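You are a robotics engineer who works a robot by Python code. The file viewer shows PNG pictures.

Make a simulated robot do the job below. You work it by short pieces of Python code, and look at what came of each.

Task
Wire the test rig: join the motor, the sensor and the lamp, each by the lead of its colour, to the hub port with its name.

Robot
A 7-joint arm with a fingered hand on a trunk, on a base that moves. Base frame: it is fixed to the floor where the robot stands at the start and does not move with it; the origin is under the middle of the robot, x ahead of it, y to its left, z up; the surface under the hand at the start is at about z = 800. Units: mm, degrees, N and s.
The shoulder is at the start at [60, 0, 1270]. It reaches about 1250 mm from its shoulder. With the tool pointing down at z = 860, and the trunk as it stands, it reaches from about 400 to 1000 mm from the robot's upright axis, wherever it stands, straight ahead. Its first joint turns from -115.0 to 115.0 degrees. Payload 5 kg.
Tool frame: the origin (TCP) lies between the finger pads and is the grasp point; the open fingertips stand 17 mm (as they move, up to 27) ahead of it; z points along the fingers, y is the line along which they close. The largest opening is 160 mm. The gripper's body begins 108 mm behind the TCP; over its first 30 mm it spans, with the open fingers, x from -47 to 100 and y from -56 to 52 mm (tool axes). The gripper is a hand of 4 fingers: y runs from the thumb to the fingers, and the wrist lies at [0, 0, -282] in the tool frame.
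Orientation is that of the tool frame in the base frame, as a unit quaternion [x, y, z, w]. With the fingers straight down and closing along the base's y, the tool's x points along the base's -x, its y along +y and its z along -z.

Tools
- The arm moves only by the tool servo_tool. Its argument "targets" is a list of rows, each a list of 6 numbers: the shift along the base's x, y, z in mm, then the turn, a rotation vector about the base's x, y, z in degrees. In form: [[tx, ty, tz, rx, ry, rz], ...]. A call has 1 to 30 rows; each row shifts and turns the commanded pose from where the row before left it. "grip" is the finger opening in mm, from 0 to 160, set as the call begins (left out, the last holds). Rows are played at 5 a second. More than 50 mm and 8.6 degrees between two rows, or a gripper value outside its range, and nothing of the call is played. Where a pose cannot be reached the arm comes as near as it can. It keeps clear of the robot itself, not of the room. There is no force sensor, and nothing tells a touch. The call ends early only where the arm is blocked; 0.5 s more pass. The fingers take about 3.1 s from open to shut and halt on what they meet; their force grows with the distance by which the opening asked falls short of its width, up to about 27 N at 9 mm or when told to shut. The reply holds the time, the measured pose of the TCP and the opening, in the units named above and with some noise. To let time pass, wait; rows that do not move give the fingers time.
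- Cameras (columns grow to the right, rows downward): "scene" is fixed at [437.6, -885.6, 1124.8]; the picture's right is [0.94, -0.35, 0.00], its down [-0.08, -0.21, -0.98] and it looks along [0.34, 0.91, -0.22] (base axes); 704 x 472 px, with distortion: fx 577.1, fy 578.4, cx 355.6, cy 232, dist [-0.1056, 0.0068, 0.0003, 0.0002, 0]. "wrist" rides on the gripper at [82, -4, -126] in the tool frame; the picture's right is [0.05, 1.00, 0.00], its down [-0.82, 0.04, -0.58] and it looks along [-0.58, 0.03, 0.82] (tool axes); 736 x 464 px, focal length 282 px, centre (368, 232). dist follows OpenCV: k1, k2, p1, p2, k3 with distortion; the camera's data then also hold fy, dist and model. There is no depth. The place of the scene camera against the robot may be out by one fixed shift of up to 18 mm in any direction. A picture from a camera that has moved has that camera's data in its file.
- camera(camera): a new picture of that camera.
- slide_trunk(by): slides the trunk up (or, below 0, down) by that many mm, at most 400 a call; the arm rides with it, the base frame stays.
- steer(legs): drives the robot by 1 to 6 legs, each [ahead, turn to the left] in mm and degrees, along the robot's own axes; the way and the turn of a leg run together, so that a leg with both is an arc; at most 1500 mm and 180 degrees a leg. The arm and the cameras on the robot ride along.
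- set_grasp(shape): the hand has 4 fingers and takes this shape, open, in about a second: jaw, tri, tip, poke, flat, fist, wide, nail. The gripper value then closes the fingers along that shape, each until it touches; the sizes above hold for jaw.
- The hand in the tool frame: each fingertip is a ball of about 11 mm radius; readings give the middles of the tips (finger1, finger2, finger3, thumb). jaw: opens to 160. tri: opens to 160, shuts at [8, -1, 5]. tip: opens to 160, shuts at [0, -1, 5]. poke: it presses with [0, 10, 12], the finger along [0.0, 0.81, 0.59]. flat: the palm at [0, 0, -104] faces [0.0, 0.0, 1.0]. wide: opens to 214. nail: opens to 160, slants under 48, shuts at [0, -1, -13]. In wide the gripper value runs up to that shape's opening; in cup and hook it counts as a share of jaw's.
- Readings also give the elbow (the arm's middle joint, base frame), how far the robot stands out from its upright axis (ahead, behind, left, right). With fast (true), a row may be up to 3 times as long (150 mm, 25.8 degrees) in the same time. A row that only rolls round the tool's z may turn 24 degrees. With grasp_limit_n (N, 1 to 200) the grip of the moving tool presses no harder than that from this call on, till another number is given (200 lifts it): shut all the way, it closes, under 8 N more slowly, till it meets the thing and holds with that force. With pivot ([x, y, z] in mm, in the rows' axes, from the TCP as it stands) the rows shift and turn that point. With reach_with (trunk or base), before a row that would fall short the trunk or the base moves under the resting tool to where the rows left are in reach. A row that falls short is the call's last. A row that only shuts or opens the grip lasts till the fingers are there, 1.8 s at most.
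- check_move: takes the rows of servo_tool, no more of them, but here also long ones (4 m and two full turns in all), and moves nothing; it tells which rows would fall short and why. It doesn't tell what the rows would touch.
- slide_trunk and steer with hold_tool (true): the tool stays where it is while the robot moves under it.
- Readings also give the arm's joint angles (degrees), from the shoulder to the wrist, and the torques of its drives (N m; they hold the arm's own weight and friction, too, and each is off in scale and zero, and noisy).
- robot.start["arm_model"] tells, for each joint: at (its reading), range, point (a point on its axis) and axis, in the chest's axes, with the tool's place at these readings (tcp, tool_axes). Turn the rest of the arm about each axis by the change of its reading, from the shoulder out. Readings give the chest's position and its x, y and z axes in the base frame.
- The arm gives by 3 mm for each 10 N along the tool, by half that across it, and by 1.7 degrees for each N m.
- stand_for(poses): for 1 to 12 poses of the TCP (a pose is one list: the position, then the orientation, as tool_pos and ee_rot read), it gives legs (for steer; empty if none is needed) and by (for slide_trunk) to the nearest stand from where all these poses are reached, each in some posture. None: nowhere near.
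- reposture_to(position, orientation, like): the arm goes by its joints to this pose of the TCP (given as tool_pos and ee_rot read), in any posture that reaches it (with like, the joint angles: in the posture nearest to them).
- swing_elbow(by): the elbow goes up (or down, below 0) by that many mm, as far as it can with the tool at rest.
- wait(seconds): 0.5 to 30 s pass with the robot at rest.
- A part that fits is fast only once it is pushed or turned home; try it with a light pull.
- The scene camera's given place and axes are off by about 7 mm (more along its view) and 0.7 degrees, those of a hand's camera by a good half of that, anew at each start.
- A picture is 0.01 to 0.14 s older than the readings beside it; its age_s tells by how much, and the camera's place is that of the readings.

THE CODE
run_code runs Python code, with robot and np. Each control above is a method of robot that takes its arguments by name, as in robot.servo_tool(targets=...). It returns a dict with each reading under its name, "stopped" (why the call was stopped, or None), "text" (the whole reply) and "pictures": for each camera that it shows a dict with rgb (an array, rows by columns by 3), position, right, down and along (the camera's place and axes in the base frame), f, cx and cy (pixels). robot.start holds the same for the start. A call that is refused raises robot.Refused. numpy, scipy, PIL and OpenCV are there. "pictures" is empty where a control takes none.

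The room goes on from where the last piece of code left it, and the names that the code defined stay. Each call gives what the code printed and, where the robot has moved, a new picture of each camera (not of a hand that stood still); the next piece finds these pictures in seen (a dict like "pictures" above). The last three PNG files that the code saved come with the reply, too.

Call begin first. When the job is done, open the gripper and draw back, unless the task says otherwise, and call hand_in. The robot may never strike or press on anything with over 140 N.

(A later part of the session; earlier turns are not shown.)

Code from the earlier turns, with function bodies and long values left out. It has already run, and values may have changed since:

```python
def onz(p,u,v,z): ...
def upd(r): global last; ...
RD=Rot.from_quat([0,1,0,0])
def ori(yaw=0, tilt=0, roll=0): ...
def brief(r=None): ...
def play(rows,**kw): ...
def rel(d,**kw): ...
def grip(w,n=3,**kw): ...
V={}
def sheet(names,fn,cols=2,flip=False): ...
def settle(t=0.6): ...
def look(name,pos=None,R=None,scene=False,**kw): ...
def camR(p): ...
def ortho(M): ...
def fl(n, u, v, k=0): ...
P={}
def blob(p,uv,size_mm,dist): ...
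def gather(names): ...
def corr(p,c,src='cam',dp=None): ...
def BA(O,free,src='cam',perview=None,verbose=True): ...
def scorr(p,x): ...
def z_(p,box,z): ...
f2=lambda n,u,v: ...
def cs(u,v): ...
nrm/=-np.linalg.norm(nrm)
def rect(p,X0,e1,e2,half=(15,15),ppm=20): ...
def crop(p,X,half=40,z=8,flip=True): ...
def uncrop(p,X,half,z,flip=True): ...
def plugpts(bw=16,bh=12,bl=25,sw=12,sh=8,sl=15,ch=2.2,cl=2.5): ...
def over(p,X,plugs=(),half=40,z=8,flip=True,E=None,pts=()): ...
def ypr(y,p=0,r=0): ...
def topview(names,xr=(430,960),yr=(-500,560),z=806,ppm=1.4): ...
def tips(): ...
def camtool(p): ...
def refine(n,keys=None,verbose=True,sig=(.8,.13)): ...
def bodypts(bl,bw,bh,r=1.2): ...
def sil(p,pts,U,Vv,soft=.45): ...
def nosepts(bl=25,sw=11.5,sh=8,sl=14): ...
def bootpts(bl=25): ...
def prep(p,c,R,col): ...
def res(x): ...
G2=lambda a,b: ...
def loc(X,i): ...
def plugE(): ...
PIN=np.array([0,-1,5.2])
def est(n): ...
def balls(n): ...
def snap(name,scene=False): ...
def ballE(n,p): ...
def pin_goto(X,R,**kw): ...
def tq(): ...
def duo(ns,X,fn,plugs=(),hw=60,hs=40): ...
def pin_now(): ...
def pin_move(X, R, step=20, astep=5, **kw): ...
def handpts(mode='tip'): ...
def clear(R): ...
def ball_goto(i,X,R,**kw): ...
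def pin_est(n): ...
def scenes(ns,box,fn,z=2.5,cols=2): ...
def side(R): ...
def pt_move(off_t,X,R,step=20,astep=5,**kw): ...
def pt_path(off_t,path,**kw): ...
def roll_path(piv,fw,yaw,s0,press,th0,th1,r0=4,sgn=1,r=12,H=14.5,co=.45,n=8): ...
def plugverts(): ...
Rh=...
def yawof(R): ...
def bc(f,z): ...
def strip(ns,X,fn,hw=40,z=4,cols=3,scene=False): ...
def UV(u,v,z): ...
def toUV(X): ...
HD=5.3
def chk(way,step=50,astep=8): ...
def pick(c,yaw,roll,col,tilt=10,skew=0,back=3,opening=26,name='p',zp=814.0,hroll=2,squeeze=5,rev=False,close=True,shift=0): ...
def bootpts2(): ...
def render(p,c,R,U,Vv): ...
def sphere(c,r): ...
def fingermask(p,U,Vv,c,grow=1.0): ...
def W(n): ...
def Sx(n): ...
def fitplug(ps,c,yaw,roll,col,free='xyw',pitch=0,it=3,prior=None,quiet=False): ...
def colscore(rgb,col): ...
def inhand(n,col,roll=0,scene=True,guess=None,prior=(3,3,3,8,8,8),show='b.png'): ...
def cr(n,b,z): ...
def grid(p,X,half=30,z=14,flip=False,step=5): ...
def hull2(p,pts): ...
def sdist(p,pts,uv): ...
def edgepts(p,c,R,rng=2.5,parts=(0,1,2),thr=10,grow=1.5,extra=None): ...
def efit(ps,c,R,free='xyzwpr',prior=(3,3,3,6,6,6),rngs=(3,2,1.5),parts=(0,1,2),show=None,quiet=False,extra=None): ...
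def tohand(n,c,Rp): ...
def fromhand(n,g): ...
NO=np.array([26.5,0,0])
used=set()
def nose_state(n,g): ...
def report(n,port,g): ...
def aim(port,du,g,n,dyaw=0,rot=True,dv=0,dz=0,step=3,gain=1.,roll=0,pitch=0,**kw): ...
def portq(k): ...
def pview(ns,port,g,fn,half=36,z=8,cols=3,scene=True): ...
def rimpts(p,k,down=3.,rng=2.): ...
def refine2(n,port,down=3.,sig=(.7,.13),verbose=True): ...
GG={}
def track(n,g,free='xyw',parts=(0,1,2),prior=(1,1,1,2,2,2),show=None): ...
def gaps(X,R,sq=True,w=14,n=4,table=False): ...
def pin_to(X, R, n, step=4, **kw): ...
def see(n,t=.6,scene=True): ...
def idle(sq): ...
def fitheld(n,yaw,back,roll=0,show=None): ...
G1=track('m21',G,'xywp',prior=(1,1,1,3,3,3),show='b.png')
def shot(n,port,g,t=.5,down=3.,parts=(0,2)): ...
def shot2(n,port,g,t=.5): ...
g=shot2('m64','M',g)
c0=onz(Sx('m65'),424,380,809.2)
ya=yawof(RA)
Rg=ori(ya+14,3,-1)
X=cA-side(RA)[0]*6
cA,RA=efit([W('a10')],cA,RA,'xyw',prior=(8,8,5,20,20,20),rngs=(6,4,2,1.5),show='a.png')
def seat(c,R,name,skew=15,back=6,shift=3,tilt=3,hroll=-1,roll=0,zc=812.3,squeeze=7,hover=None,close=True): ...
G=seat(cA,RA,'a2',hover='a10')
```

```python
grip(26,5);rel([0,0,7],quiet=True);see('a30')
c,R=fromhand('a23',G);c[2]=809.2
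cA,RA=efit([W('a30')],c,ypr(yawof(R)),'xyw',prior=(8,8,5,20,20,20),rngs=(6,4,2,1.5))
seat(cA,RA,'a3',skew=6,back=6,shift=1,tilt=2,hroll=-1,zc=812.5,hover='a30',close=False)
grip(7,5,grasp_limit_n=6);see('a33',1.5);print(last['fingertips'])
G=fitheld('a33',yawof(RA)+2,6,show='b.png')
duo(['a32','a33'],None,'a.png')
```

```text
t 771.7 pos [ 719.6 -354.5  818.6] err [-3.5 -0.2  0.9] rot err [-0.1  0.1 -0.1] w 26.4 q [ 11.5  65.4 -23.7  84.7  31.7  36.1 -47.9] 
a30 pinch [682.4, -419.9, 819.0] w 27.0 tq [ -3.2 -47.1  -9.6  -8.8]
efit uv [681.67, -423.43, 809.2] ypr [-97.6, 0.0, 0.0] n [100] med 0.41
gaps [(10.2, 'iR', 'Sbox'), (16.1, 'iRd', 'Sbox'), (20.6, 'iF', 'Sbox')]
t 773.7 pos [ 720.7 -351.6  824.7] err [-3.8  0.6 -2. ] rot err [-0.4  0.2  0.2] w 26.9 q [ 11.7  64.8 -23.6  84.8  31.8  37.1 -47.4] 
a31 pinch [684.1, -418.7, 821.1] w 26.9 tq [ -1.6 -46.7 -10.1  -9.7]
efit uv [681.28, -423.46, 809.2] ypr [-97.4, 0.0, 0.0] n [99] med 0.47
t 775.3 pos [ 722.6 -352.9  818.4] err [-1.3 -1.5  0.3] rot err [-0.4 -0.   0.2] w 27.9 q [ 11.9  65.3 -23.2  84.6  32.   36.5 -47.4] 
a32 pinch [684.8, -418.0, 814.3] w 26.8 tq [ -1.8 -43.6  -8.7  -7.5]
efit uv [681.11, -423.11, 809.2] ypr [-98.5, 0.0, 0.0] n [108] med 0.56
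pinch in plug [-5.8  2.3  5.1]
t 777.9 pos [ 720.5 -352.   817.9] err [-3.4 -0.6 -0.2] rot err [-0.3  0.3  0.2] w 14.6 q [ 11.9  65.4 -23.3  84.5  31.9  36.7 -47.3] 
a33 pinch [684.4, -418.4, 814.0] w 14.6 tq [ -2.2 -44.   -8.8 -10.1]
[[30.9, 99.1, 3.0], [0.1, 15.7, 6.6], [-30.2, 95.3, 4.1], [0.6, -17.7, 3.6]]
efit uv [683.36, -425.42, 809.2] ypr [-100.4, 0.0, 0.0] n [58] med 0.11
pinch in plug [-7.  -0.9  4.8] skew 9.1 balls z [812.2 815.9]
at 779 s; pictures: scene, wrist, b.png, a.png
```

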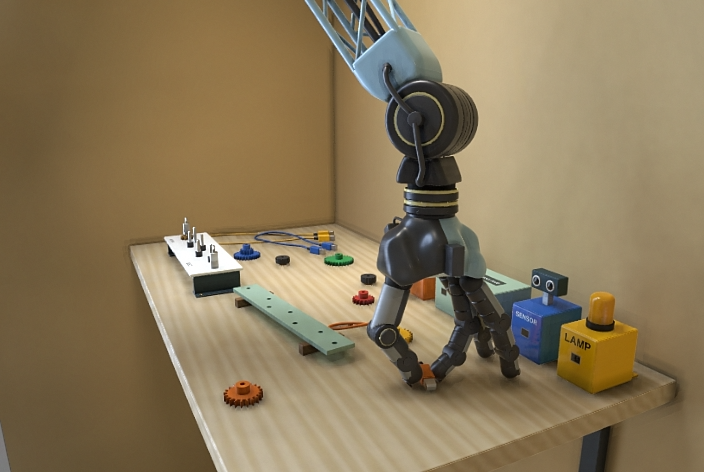

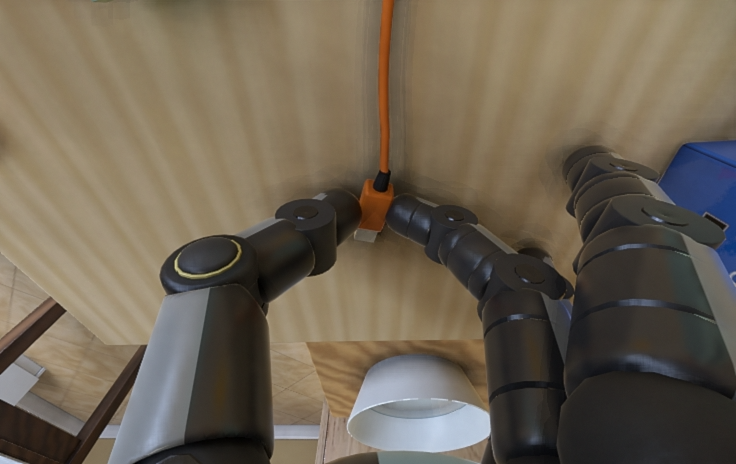

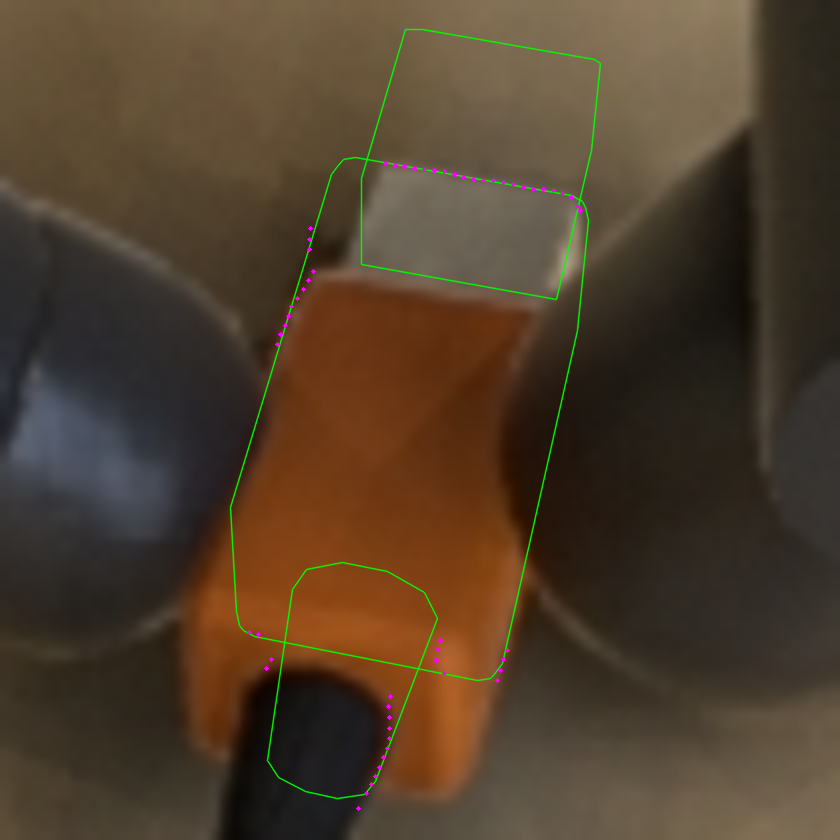

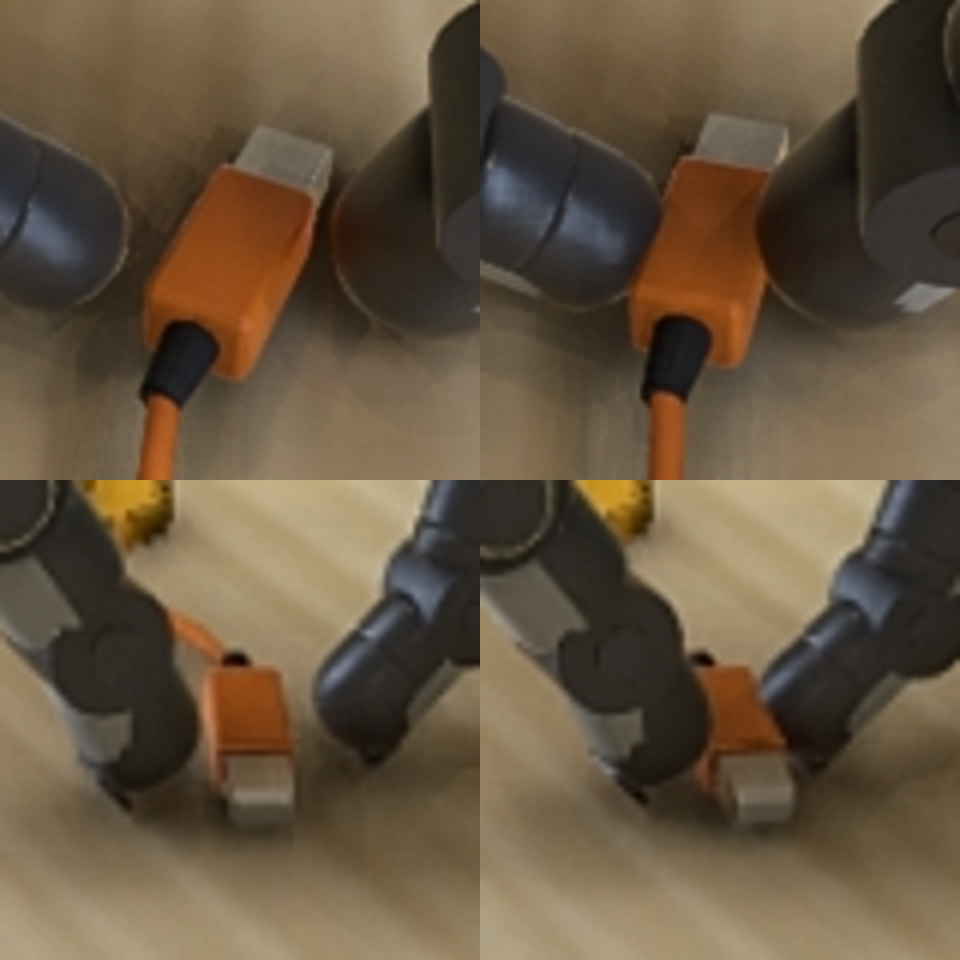

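```python
COL='o'
def locate(n,c,yaw,roll=0,show=None,cams=None,quiet=False):
    ps=cams or [W(n)];c=np.r_[c[:2],809.2 if roll==0 else 810.3]
    c,R=fitplug(ps,c,yaw,roll,COL,quiet=True);c,R=fitplug(ps,c,yawof(R),roll,COL,quiet=True)
    return efit(ps,c,R,'xyw',prior=(3,3,3,10,10,10),rngs=(3,2,1.5),show=show,quiet=quiet)
def fitheld(n,yaw,back,roll=0,show=None):
    pn=pin_est(n);R=ypr(yaw,0,roll);c=pn+side(R)[0]*back+side(R)[1]*.3
    c,R=locate(n,c,yaw,roll,show)
    hy=(est(n)[1]*RD.inv()).as_euler('ZYX',degrees=True)
    print('pinch in plug',np.round(R.inv().apply(pn-c),1),'skew',round((hy[0]-yawof(R)+180)%360-180,1),'balls z',np.round(balls(n)[[1,3],2],1));return tohand(n,c,R)
def seat(c,R,name,skew=12,back=6,shift=0,tilt=2,hroll=-1,roll=0,zc=812.5,squeeze=7,hover=None,close=True,lim=6):
    Rg=ori(yawof(R)+skew,tilt,hroll)
    X=c-side(R)[0]*back+side(R)[1]*shift;X[2]=821
    print('gaps',gaps(np.r_[X[:2],814],Rg,True,n=3))
    pin_to(X,Rg,hover,step=5);see(name+'1')
    c,R=locate(name+'1',c,yawof(R),roll)
    X=c-side(R)[0]*back+side(R)[1]*shift;X[2]=zc
    pin_to(X,Rg,name+'1',step=3);see(name+'2')
    c,R=locate(name+'2',c,yawof(R),roll)
    print('pinch in plug',np.round(R.inv().apply(pin_est(name+'2')-c),1))
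    if close:
        grip(squeeze,5,grasp_limit_n=lim);see(name+'3',1.2);print(last['fingertips'])
        return fitheld(name+'3',yawof(R)+skew*.4,back,roll,show='b.png')
G=fitheld('a33',-102,0)
grip(27,5,grasp_limit_n=200);rel([0,0,8],quiet=True);see('a40',1.2)
c,R=fromhand('a33',G)
cA,RA=locate('a40',c,yawof(R))
G=seat(cA,RA,'a4',skew=16,back=6,shift=0,hover='a40')
duo(['a42','a43'],None,'a.png')
```

```text
efit uv [685.75, -417.35, 809.2] ypr [-102.8, 0.0, 0.0] n [122] med 0.32
pinch in plug [ 1.5 -0.9  4.8] skew 11.4 balls z [812.2 815.9]
t 781.7 pos [ 722.4 -352.   818.3] err [-1.5 -0.6  0.2] rot err [-0.3  0.3  0.2] w 26.6 q [ 11.9  65.3 -23.2  84.6  31.9  36.7 -47.4] 
a40 pinch [683.9, -417.7, 820.4] w 27.2 tq [ -2.2 -47.3  -9.4  -9.6]
efit uv [687.83, -413.92, 809.2] ypr [-111.5, 0.0, 0.0] n [219] med 0.19
gaps [(2.8, 'iR', 'Sbox'), (8.6, 'iRd', 'Sbox'), (16.8, 'iRm', 'Sbox')]
t 784.6 pos [ 725.9 -344.1  825.3] err [-3.8 -2.3 -1.4] rot err [-0.3  0.2  0.3] w 27.2 q [ 10.4  65.  -24.3  84.6  32.6  37.7 -43.1] 
a41 pinch [691.7, -408.6, 821.7] w 27.2 tq [ -1.6 -46.5  -9.8  -9.9]
efit uv [688.88, -412.61, 809.2] ypr [-110.8, 0.0, 0.0] n [187] med 0.26
t 786.2 pos [ 726.5 -342.3  817.7] err [-2.9 -1.8  0.2] rot err [-0.3  0.1  0.3] w 27.5 q [ 10.6  65.4 -23.8  84.6  32.8  37.  -43.2] 
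a42 pinch [690.1, -407.4, 814.5] w 28.0 tq [ -1.4 -44.1  -7.8  -6.1]
efit uv [687.03, -412.64, 809.2] ypr [-111.2, 0.0, 0.0] n [184] med 0.24
pinch in plug [-6.1  0.4  5.3]
t 788.4 pos [ 725.7 -341.5  818.4] err [-3.7 -1.   0.9] rot err [-0.3  0.5  0.3] w 13.3 q [ 10.5  65.6 -24.   84.4  32.6  37.4 -43. ] 
a43 pinch [689.8, -406.6, 815.2] w 13.2 tq [ -2.3 -42.9  -8.9  -9.3]
[[30.3, 107.6, -0.1], [-0.1, 14.5, 6.1], [-30.1, 97.4, 4.4], [0.5, -19.5, 3.8]]
efit uv [687.26, -413.05, 809.2] ypr [-106.3, 0.0, 0.0] n [114] med 0.2
pinch in plug [-6.9 -0.   6. ] skew 11.2 balls z [814. 817.]
at 790 s; pictures: scene, wrist, b.png, a.png
```

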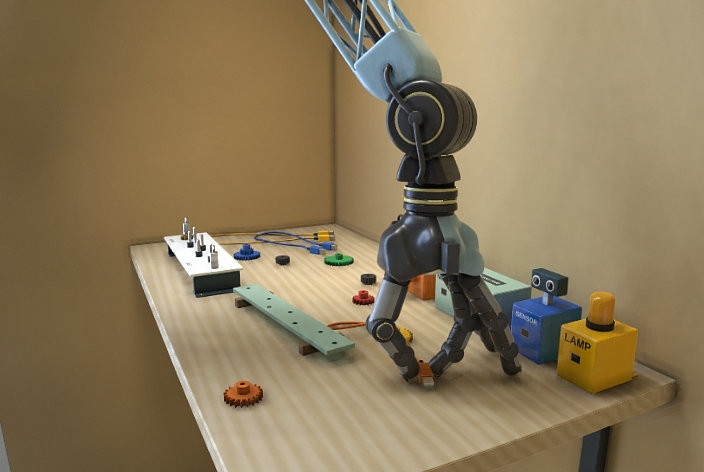

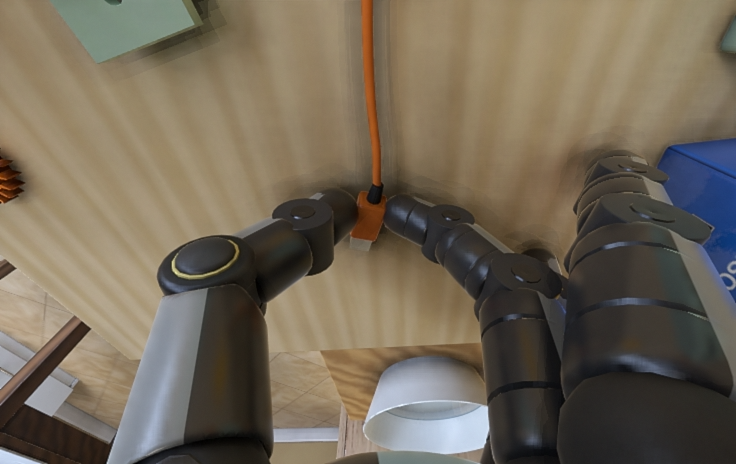

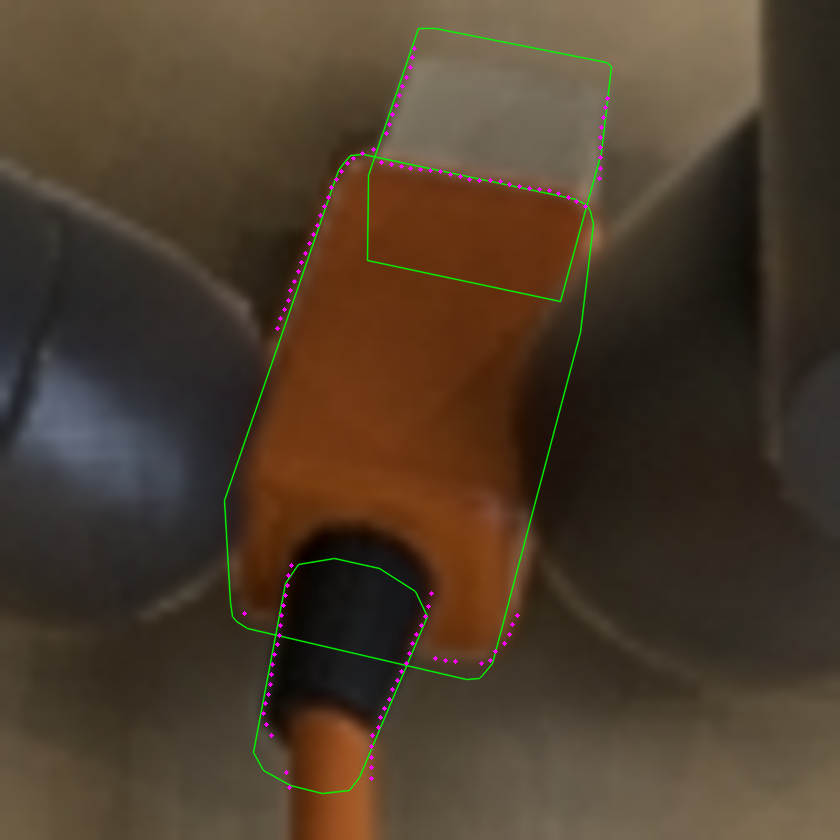

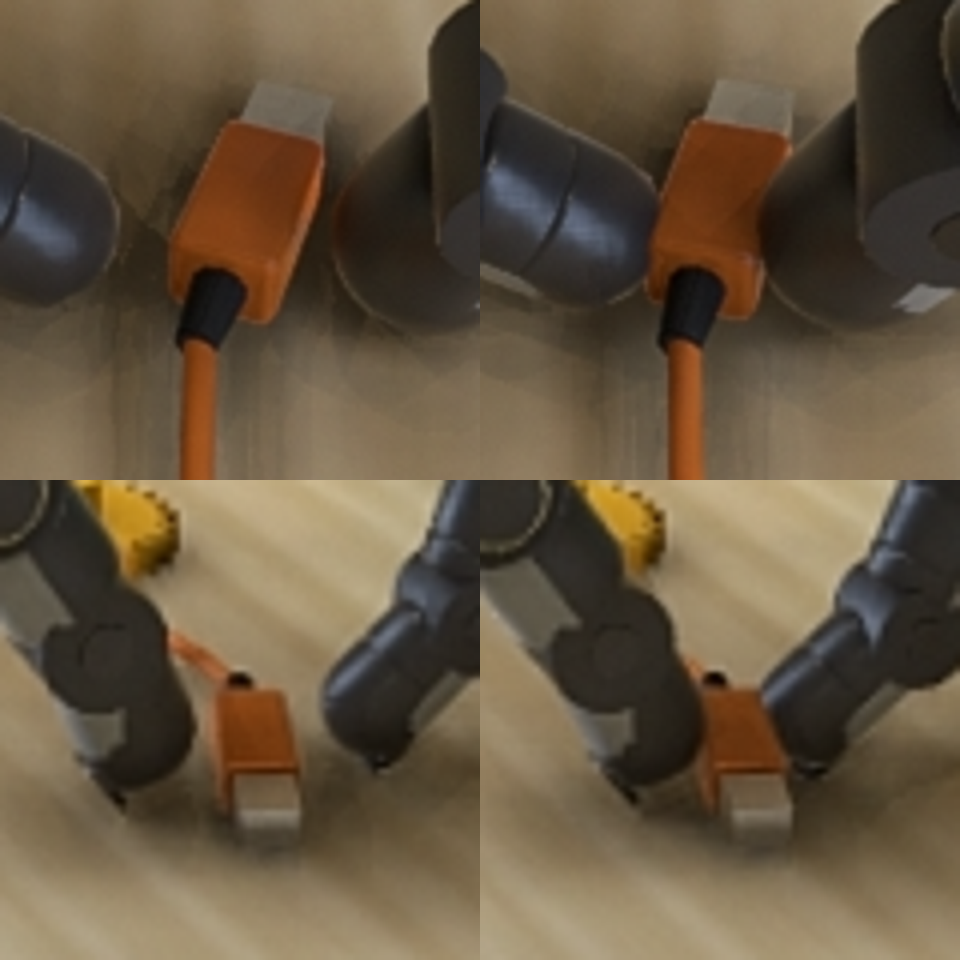

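```python
def full(n,c,R,show='b.png',prior=(3,3,3,8,8,5),rngs=(4,3,2,1.5,1.5),scene=True):
    c,R=efit([W(n)]+([Sx(n)] if scene else []),c,R,prior=prior,rngs=rngs,show=show)
    hy=(est(n)[1]*RD.inv()).as_euler('ZYX',degrees=True)
    print('pinch in plug',np.round(R.inv().apply(pin_est(n)-c),1),'skew',round((hy[0]-yawof(R)+180)%360-180,1),'balls',np.round([R.inv().apply(b-c) for b in balls(n)[[1,3]]],1).tolist());return tohand(n,c,R)
c,R=fromhand('a43',G)
G=full('a43',c+[0,0,1.5],R*ypr(0,7,0),show='a.png')
grip(7,3,grasp_limit_n=12);pin_move(pin_now()+[0,0,15],None,step=4);see('a44')
G=full('a44',*fromhand('a44',G))
```

```text
efit uv [687.27, -412.02, 811.49] ypr [-105.3, 9.2, -2.8] n [143, 65] med 0.16
pinch in plug [-6.4  0.3  2.7] skew 10.2 balls [[-8.8, 15.7, 1.8], [-4.1, -18.0, 4.1]]
t 790.3 pos [ 725.8 -341.5  818.3] err [-3.6 -1.   0.8] rot err [-0.3  0.5  0.3] w 12.1 q [ 10.5  65.6 -24.   84.5  32.7  37.3 -43. ] 
t 791.5 pos [ 726.4 -341.2  830.5] err [-3.  -0.7 -2. ] rot err [-0.4  0.3  0.2] w 11.7 q [ 10.4  64.4 -24.2  85.1  32.3  37.6 -42.9] 
a44 pinch [688.8, -406.4, 826.4] w 11.7 tq [ -3.5 -47.2  -9.7  -9.8]
efit uv [686.57, -410.91, 823.95] ypr [-104.2, 9.6, -2.0] n [139, 42] med 0.17
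pinch in plug [-5.3  0.6  1.6] skew 8.9 balls [[-7.2, 15.1, 0.3], [-3.4, -17.1, 2.6]]
at 792 s; pictures: scene, wrist, a.png, b.png
```

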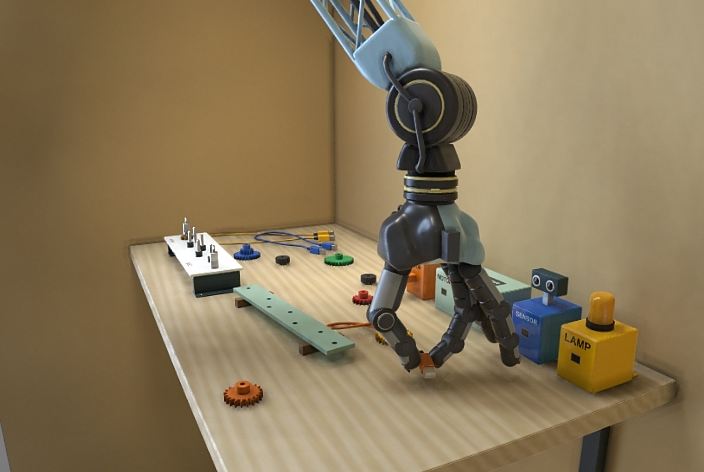

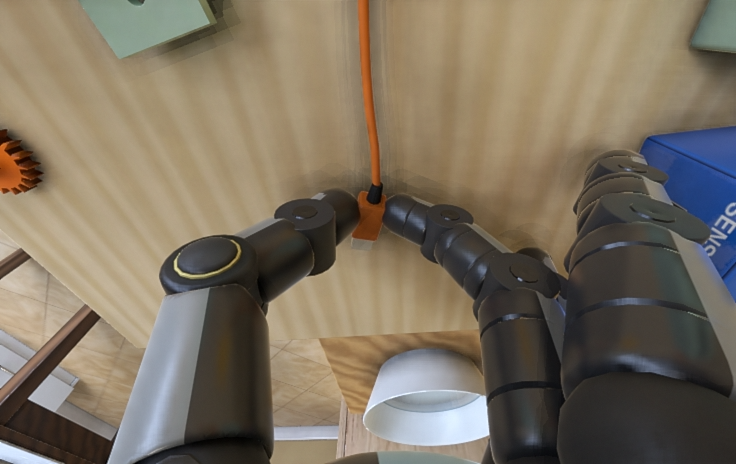

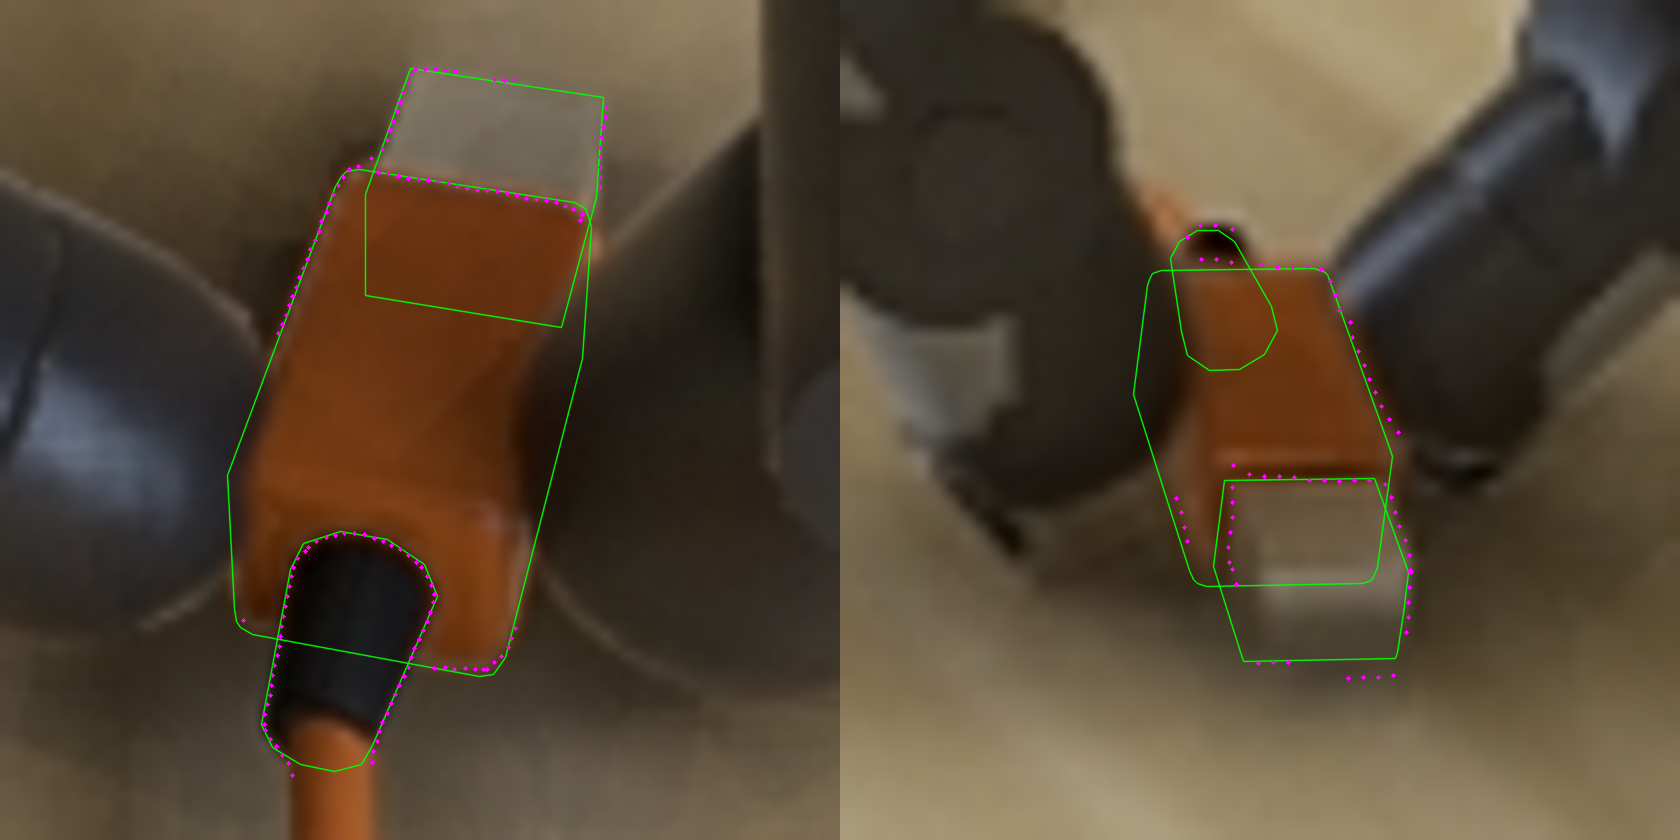

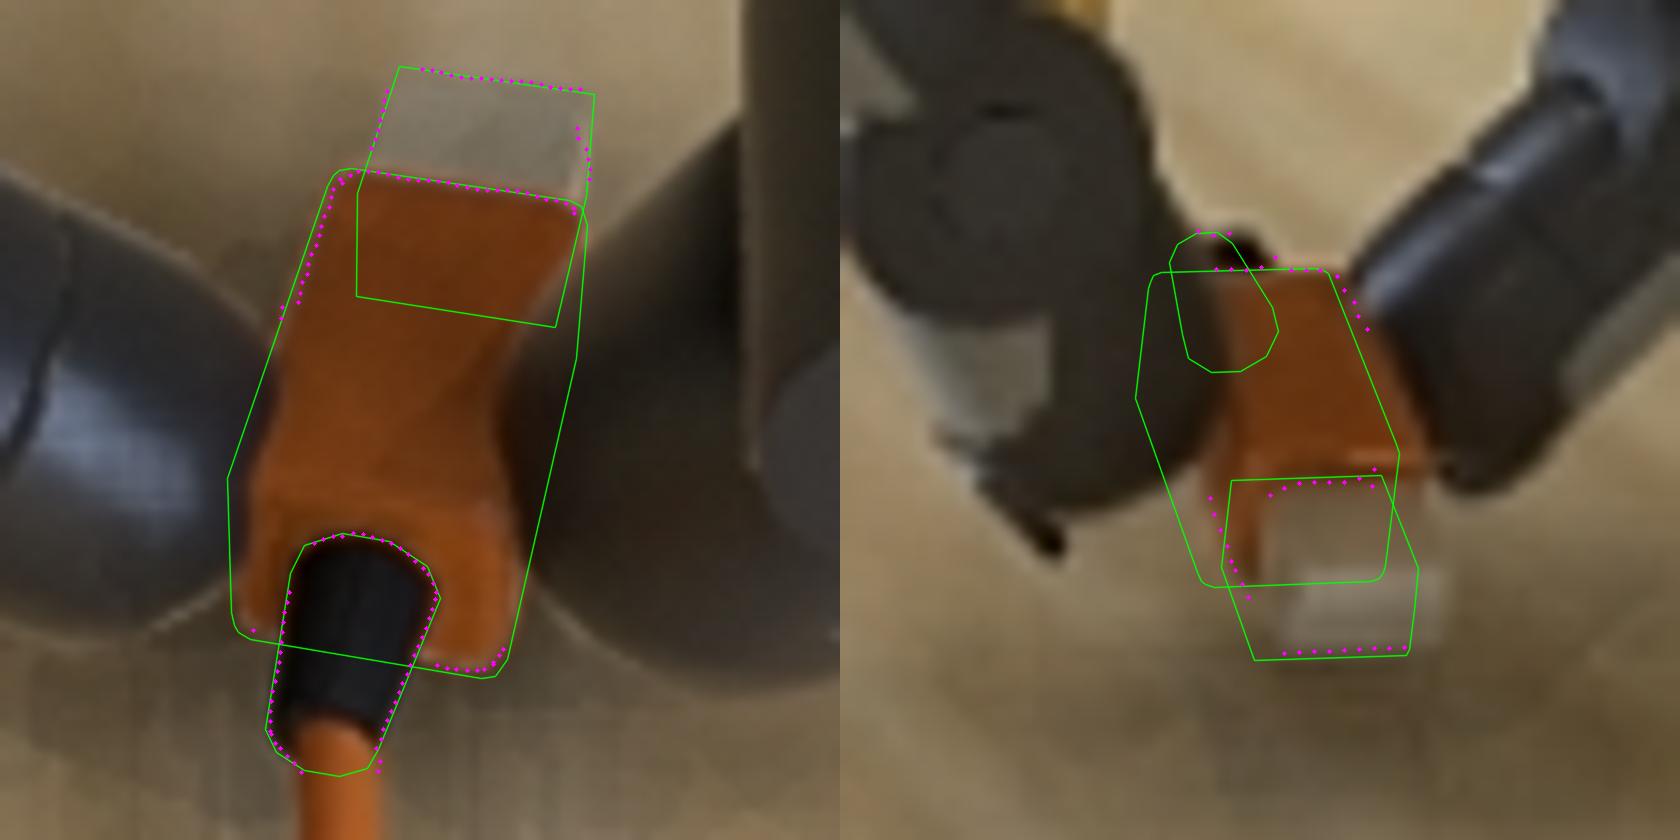

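```python
pin_move(UV(690,-405,950),None,step=15);see('a45',.3)
Rh=ypr(HD+2,0,0)*G[1].inv();print((Rh*RD.inv()).as_euler('ZYX',degrees=True))
pin_move(UV(720,-360,1060),ori(-50,5,0),step=15,astep=6);see('a46',.3)
pin_move(UV(750,-280,1100),Rh,step=15,astep=6);see('a47',.3)
pin_move(UV(775,-245,970),None,step=15);see('a48',.3)
pin_move(UV(778,-243,875),None,step=12);see('a49')
scenes(['a45','a46','a47','a48','a49'],(280,100,520,380),'a.png',z=2,cols=3)
G=full('a49',*fromhand('a49',G))
```

```text
t 794.3 pos [ 723.  -340.   954.3] err [-2.6 -0.5 -0.9] rot err [-0.4  0.1  0.2] w 11.7 q [  7.   54.2 -29.   88.9  29.8  45.  -42. ] 
Traceback (most recent call last):
  File "code108", line 1, in <module>
    pin_move(UV(690,-405,950),None,step=15);see('a45',.3)
                                            ~~~^^^^^^^^^^
  File "code87", line 5, in see
    settle(t);snap(n,scene);refine(n,keys=[k for k in P if k not in used],verbose=False);print(n,'pinch',np.round(toUV(pin_est(n)),1).tolist(),'w',last['width'],'tq',tq()[:4])
    ~~~~~~^^^
  File "code5", line 3, in settle
    return upd(robot.wait(seconds=t))
               ~~~~~~~~~~^^^^^^^^^^^
Refused: 0.3 is not a number from 0.5 to 30
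at 794 s; pictures: scene, wrist
```

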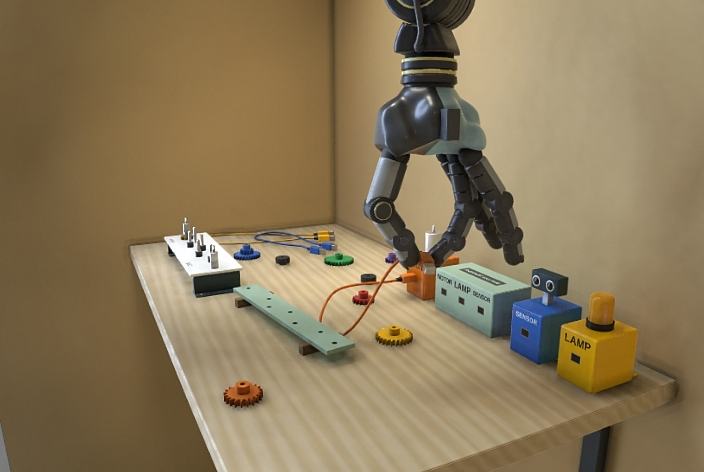

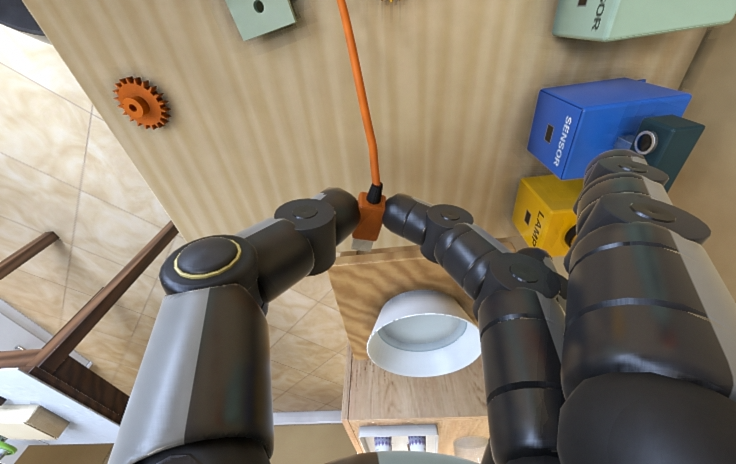

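```python
see('a45',.5)
Rh=ypr(HD+2,0,0)*G[1].inv();print((Rh*RD.inv()).as_euler('ZYX',degrees=True))
pin_move(UV(720,-360,1060),ori(-50,5,0),step=15,astep=6);see('a46',.5)
pin_move(UV(750,-280,1100),Rh,step=15,astep=6);see('a47',.5)
pin_move(UV(775,-245,970),None,step=15);see('a48',.5)
pin_move(UV(778,-243,875),None,step=12);see('a49')
scenes(['a45','a46','a47','a48','a49'],(280,100,520,380),'a.png',z=2,cols=3)
G=full('a49',*fromhand('a49',G))
```

```text
a45 pinch [687.4, -404.9, 950.9] w 11.7 tq [ -2.1 -44.4 -10.3 -12. ]
[ 16.  -12.1  -0.8]
t 797.1 pos [ 749.2 -292.5 1064.4] err [-1.4 -1.5 -0.8] rot err [-0.4  0.   0.2] w 11.7 q [  7.4  42.1 -21.2  92.1  16.4  44.3 -74.5] 
a46 pinch [718.0, -361.1, 1060.1] w 11.7 tq [ -2.1 -41.   -6.2 -14.9]
t 801.0 pos [ 767.9 -210.7 1103.1] err [-3.4 -1.9 -2. ] rot err [-0.1 -0.4 -0.1] w 11.7 q [  20.9   34.3    2.7   98.5    8.    36.7 -130.7] 
a47 pinch [746.3, -280.0, 1098.5] w 11.7 tq [ -2.4 -38.5  -1.9 -14.8]
t 804.2 pos [ 789.2 -172.1  972.2] err [-3.8 -0.4 -2.9] rot err [ 0.1 -0.4 -0.2] w 11.7 q [  17.4   45.2    2.8   98.1    8.6   25.9 -128.8] 
a48 pinch [772.4, -244.5, 969.0] w 11.7 tq [ -2.  -41.7  -1.5 -12. ]
t 806.8 pos [ 793.2 -168.9  877.1] err [-2.6  0.5 -3. ] rot err [ 0.1 -0.4 -0.2] w 11.7 q [  17.5   53.9    3.3   95.9    9.3   19.3 -130.2] 
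a49 pinch [776.0, -243.2, 873.8] w 11.7 tq [ -0.9 -44.2  -2.3 -11.6]
efit uv [786.64, -242.36, 867.03] ypr [7.7, -3.5, -2.7] n [141, 15] med 0.14
pinch in plug [-10.2  -0.7   7.4] skew 8.1 balls [[-12.1, 13.9, 6.9], [-8.5, -18.4, 7.5]]
at 808 s; pictures: scene, wrist, a.png, b.png
```

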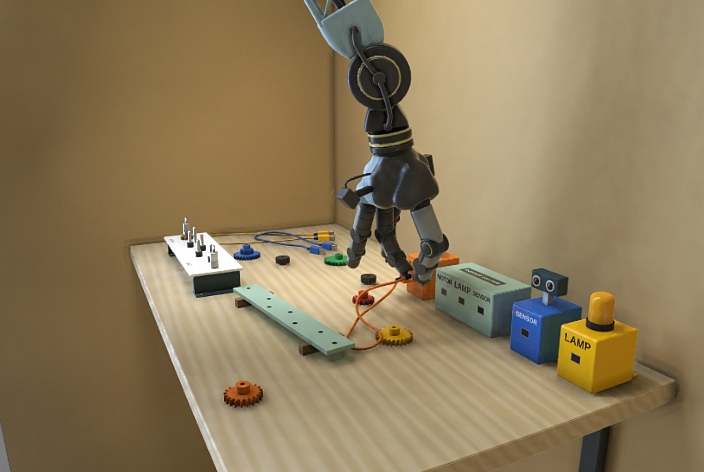

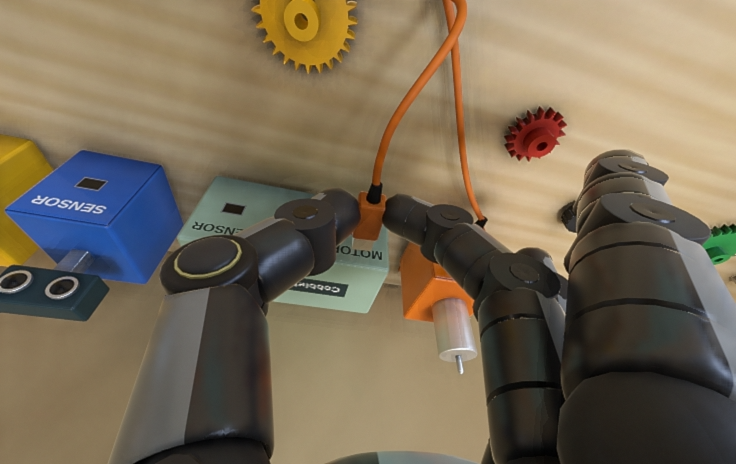

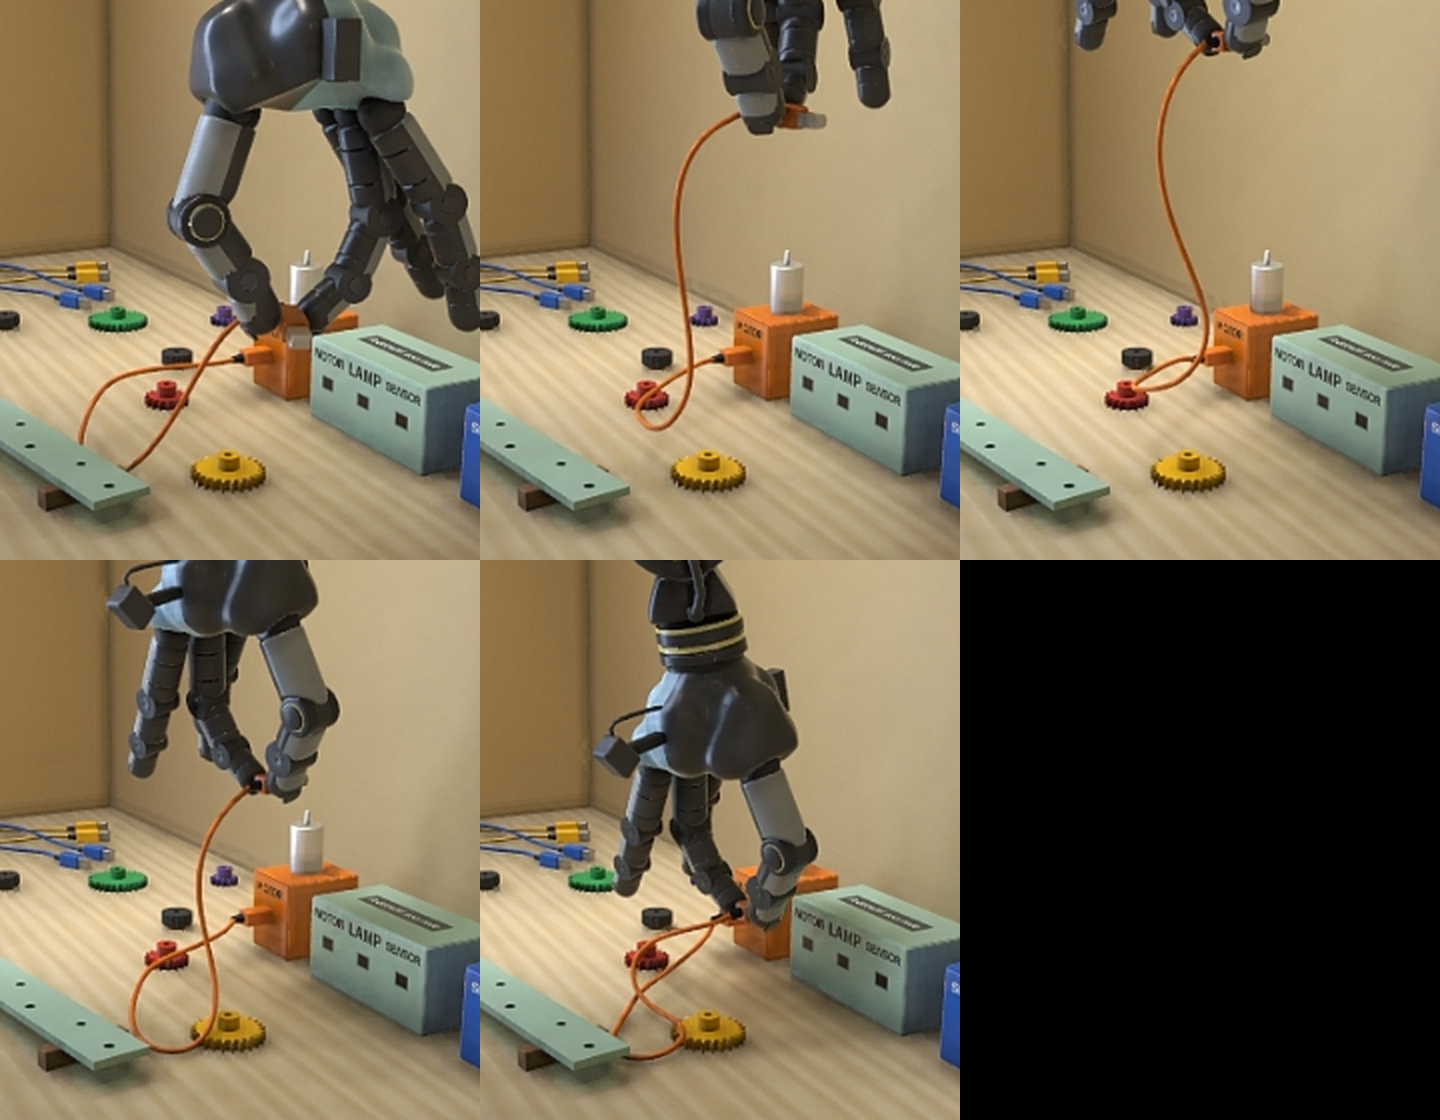

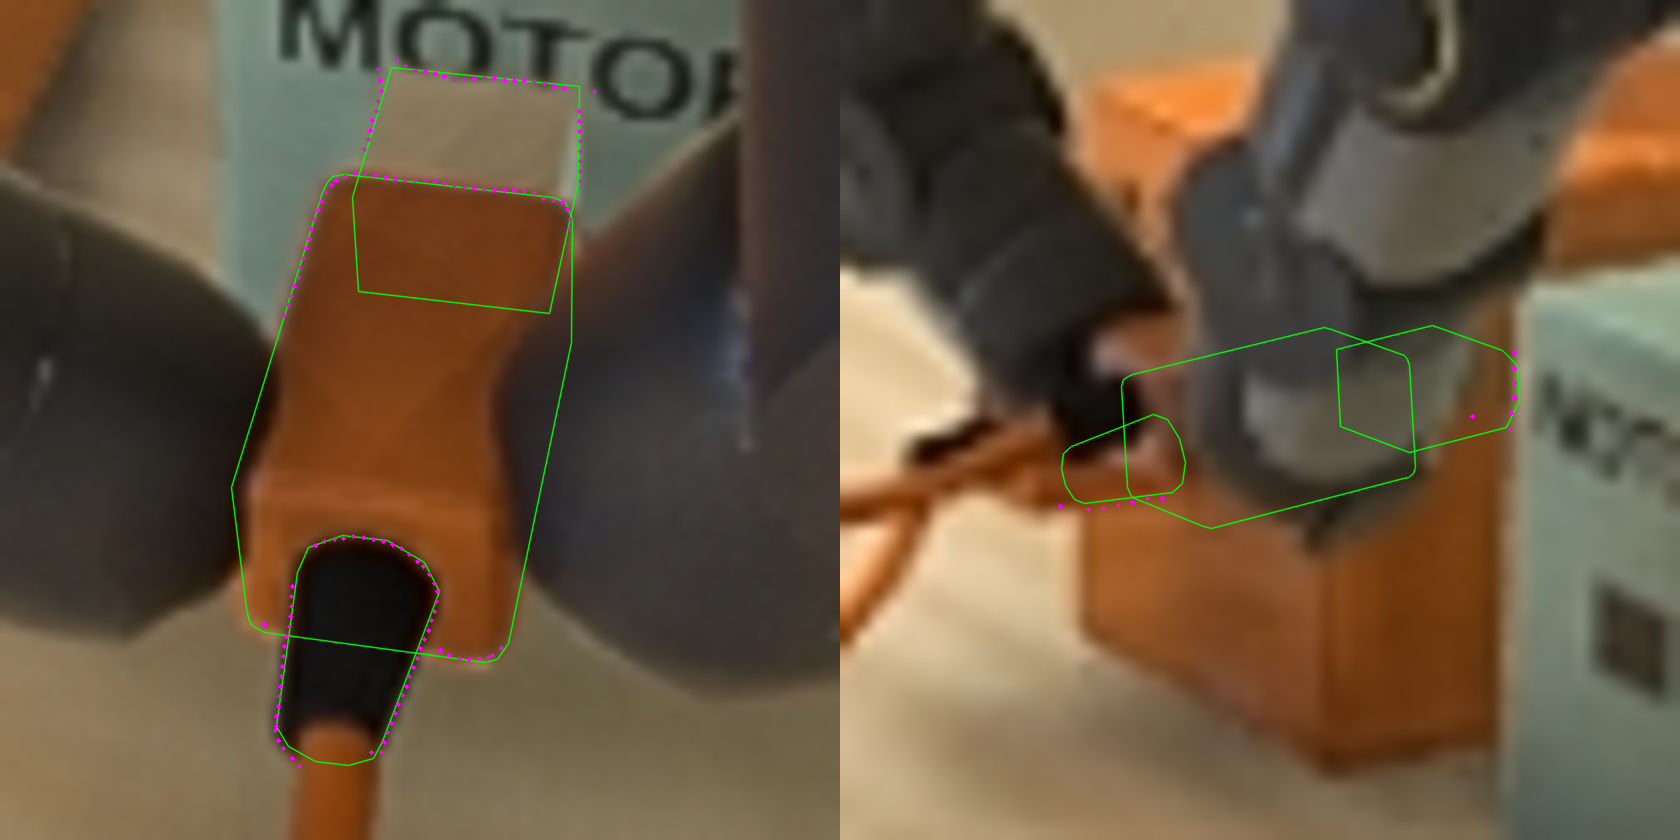

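```python
c,R=fromhand('a43',GG.get('a43',G)) if 0 else (UV(687.27,-412.02,811.49),ypr(-105.3,9.2,-2.8))
G43=tohand('a43',c,R);Gs=[]
for n,fn in[('a45',None),('a46','a.png'),('a47','b.png'),('a48','c.png')]:
    g=full(n,*fromhand(n,G43),show=fn,prior=(2,2,2,5,5,4),rngs=(3,2,1.5,1.5));Gs.append(g)
    print(n,np.round(g[0],2).tolist(),np.round((G43[1].inv()*g[1]).as_euler('ZYX',degrees=True),1),np.round(g[0]+g[1].apply(NO),2).tolist())
print(G43[0],G43[0]+G43[1].apply(NO))
```

```text
efit uv [685.13, -410.71, 946.93] ypr [-103.2, 8.1, 1.2] n [142, 64] med 0.17
pinch in plug [-6.7  0.3  3.1] skew 8.0 balls [[-8.5, 14.8, 1.1], [-5.1, -17.2, 4.9]]
a45 [-5.96, -2.05, 9.45] [ 2.1 -1.2  3.5] [-31.76, -5.6, 14.33]
efit uv [720.25, -366.59, 1057.04] ypr [-58.3, 5.5, -2.0] n [145, 59] med 0.12
pinch in plug [-6.1  0.4  2.5] skew 8.3 balls [[-8.0, 15.0, 1.7], [-4.3, -17.3, 3.0]]
a46 [-5.44, -2.28, 8.79] [ 1.5 -1.2 -0.9] [-31.21, -6.08, 13.66]
efit uv [752.96, -279.99, 1095.79] ypr [8.2, -2.4, 0.2] n [148, 10] med 0.16
pinch in plug [-6.5  0.3  3. ] skew 7.6 balls [[-8.2, 14.9, 1.7], [-5.0, -17.3, 4.0]]
a47 [-5.78, -2.09, 9.28] [ 2.4 -1.7  0.9] [-31.64, -5.5, 13.93]
efit uv [781.61, -243.94, 963.84] ypr [8.0, -3.1, -0.6] n [134, 7] med 0.13
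pinch in plug [-8.9 -0.2  5.7] skew 7.7 balls [[-10.7, 14.4, 4.6], [-7.3, -17.8, 6.5]]
a48 [-7.82, -2.0, 12.28] [ 2.2 -2.4  0.2] [-33.73, -5.49, 16.61]
[-5.6 -2.4  9.2] [-31.1  -6.9  14.6]
at 808 s; pictures: a.png, b.png, c.png
```

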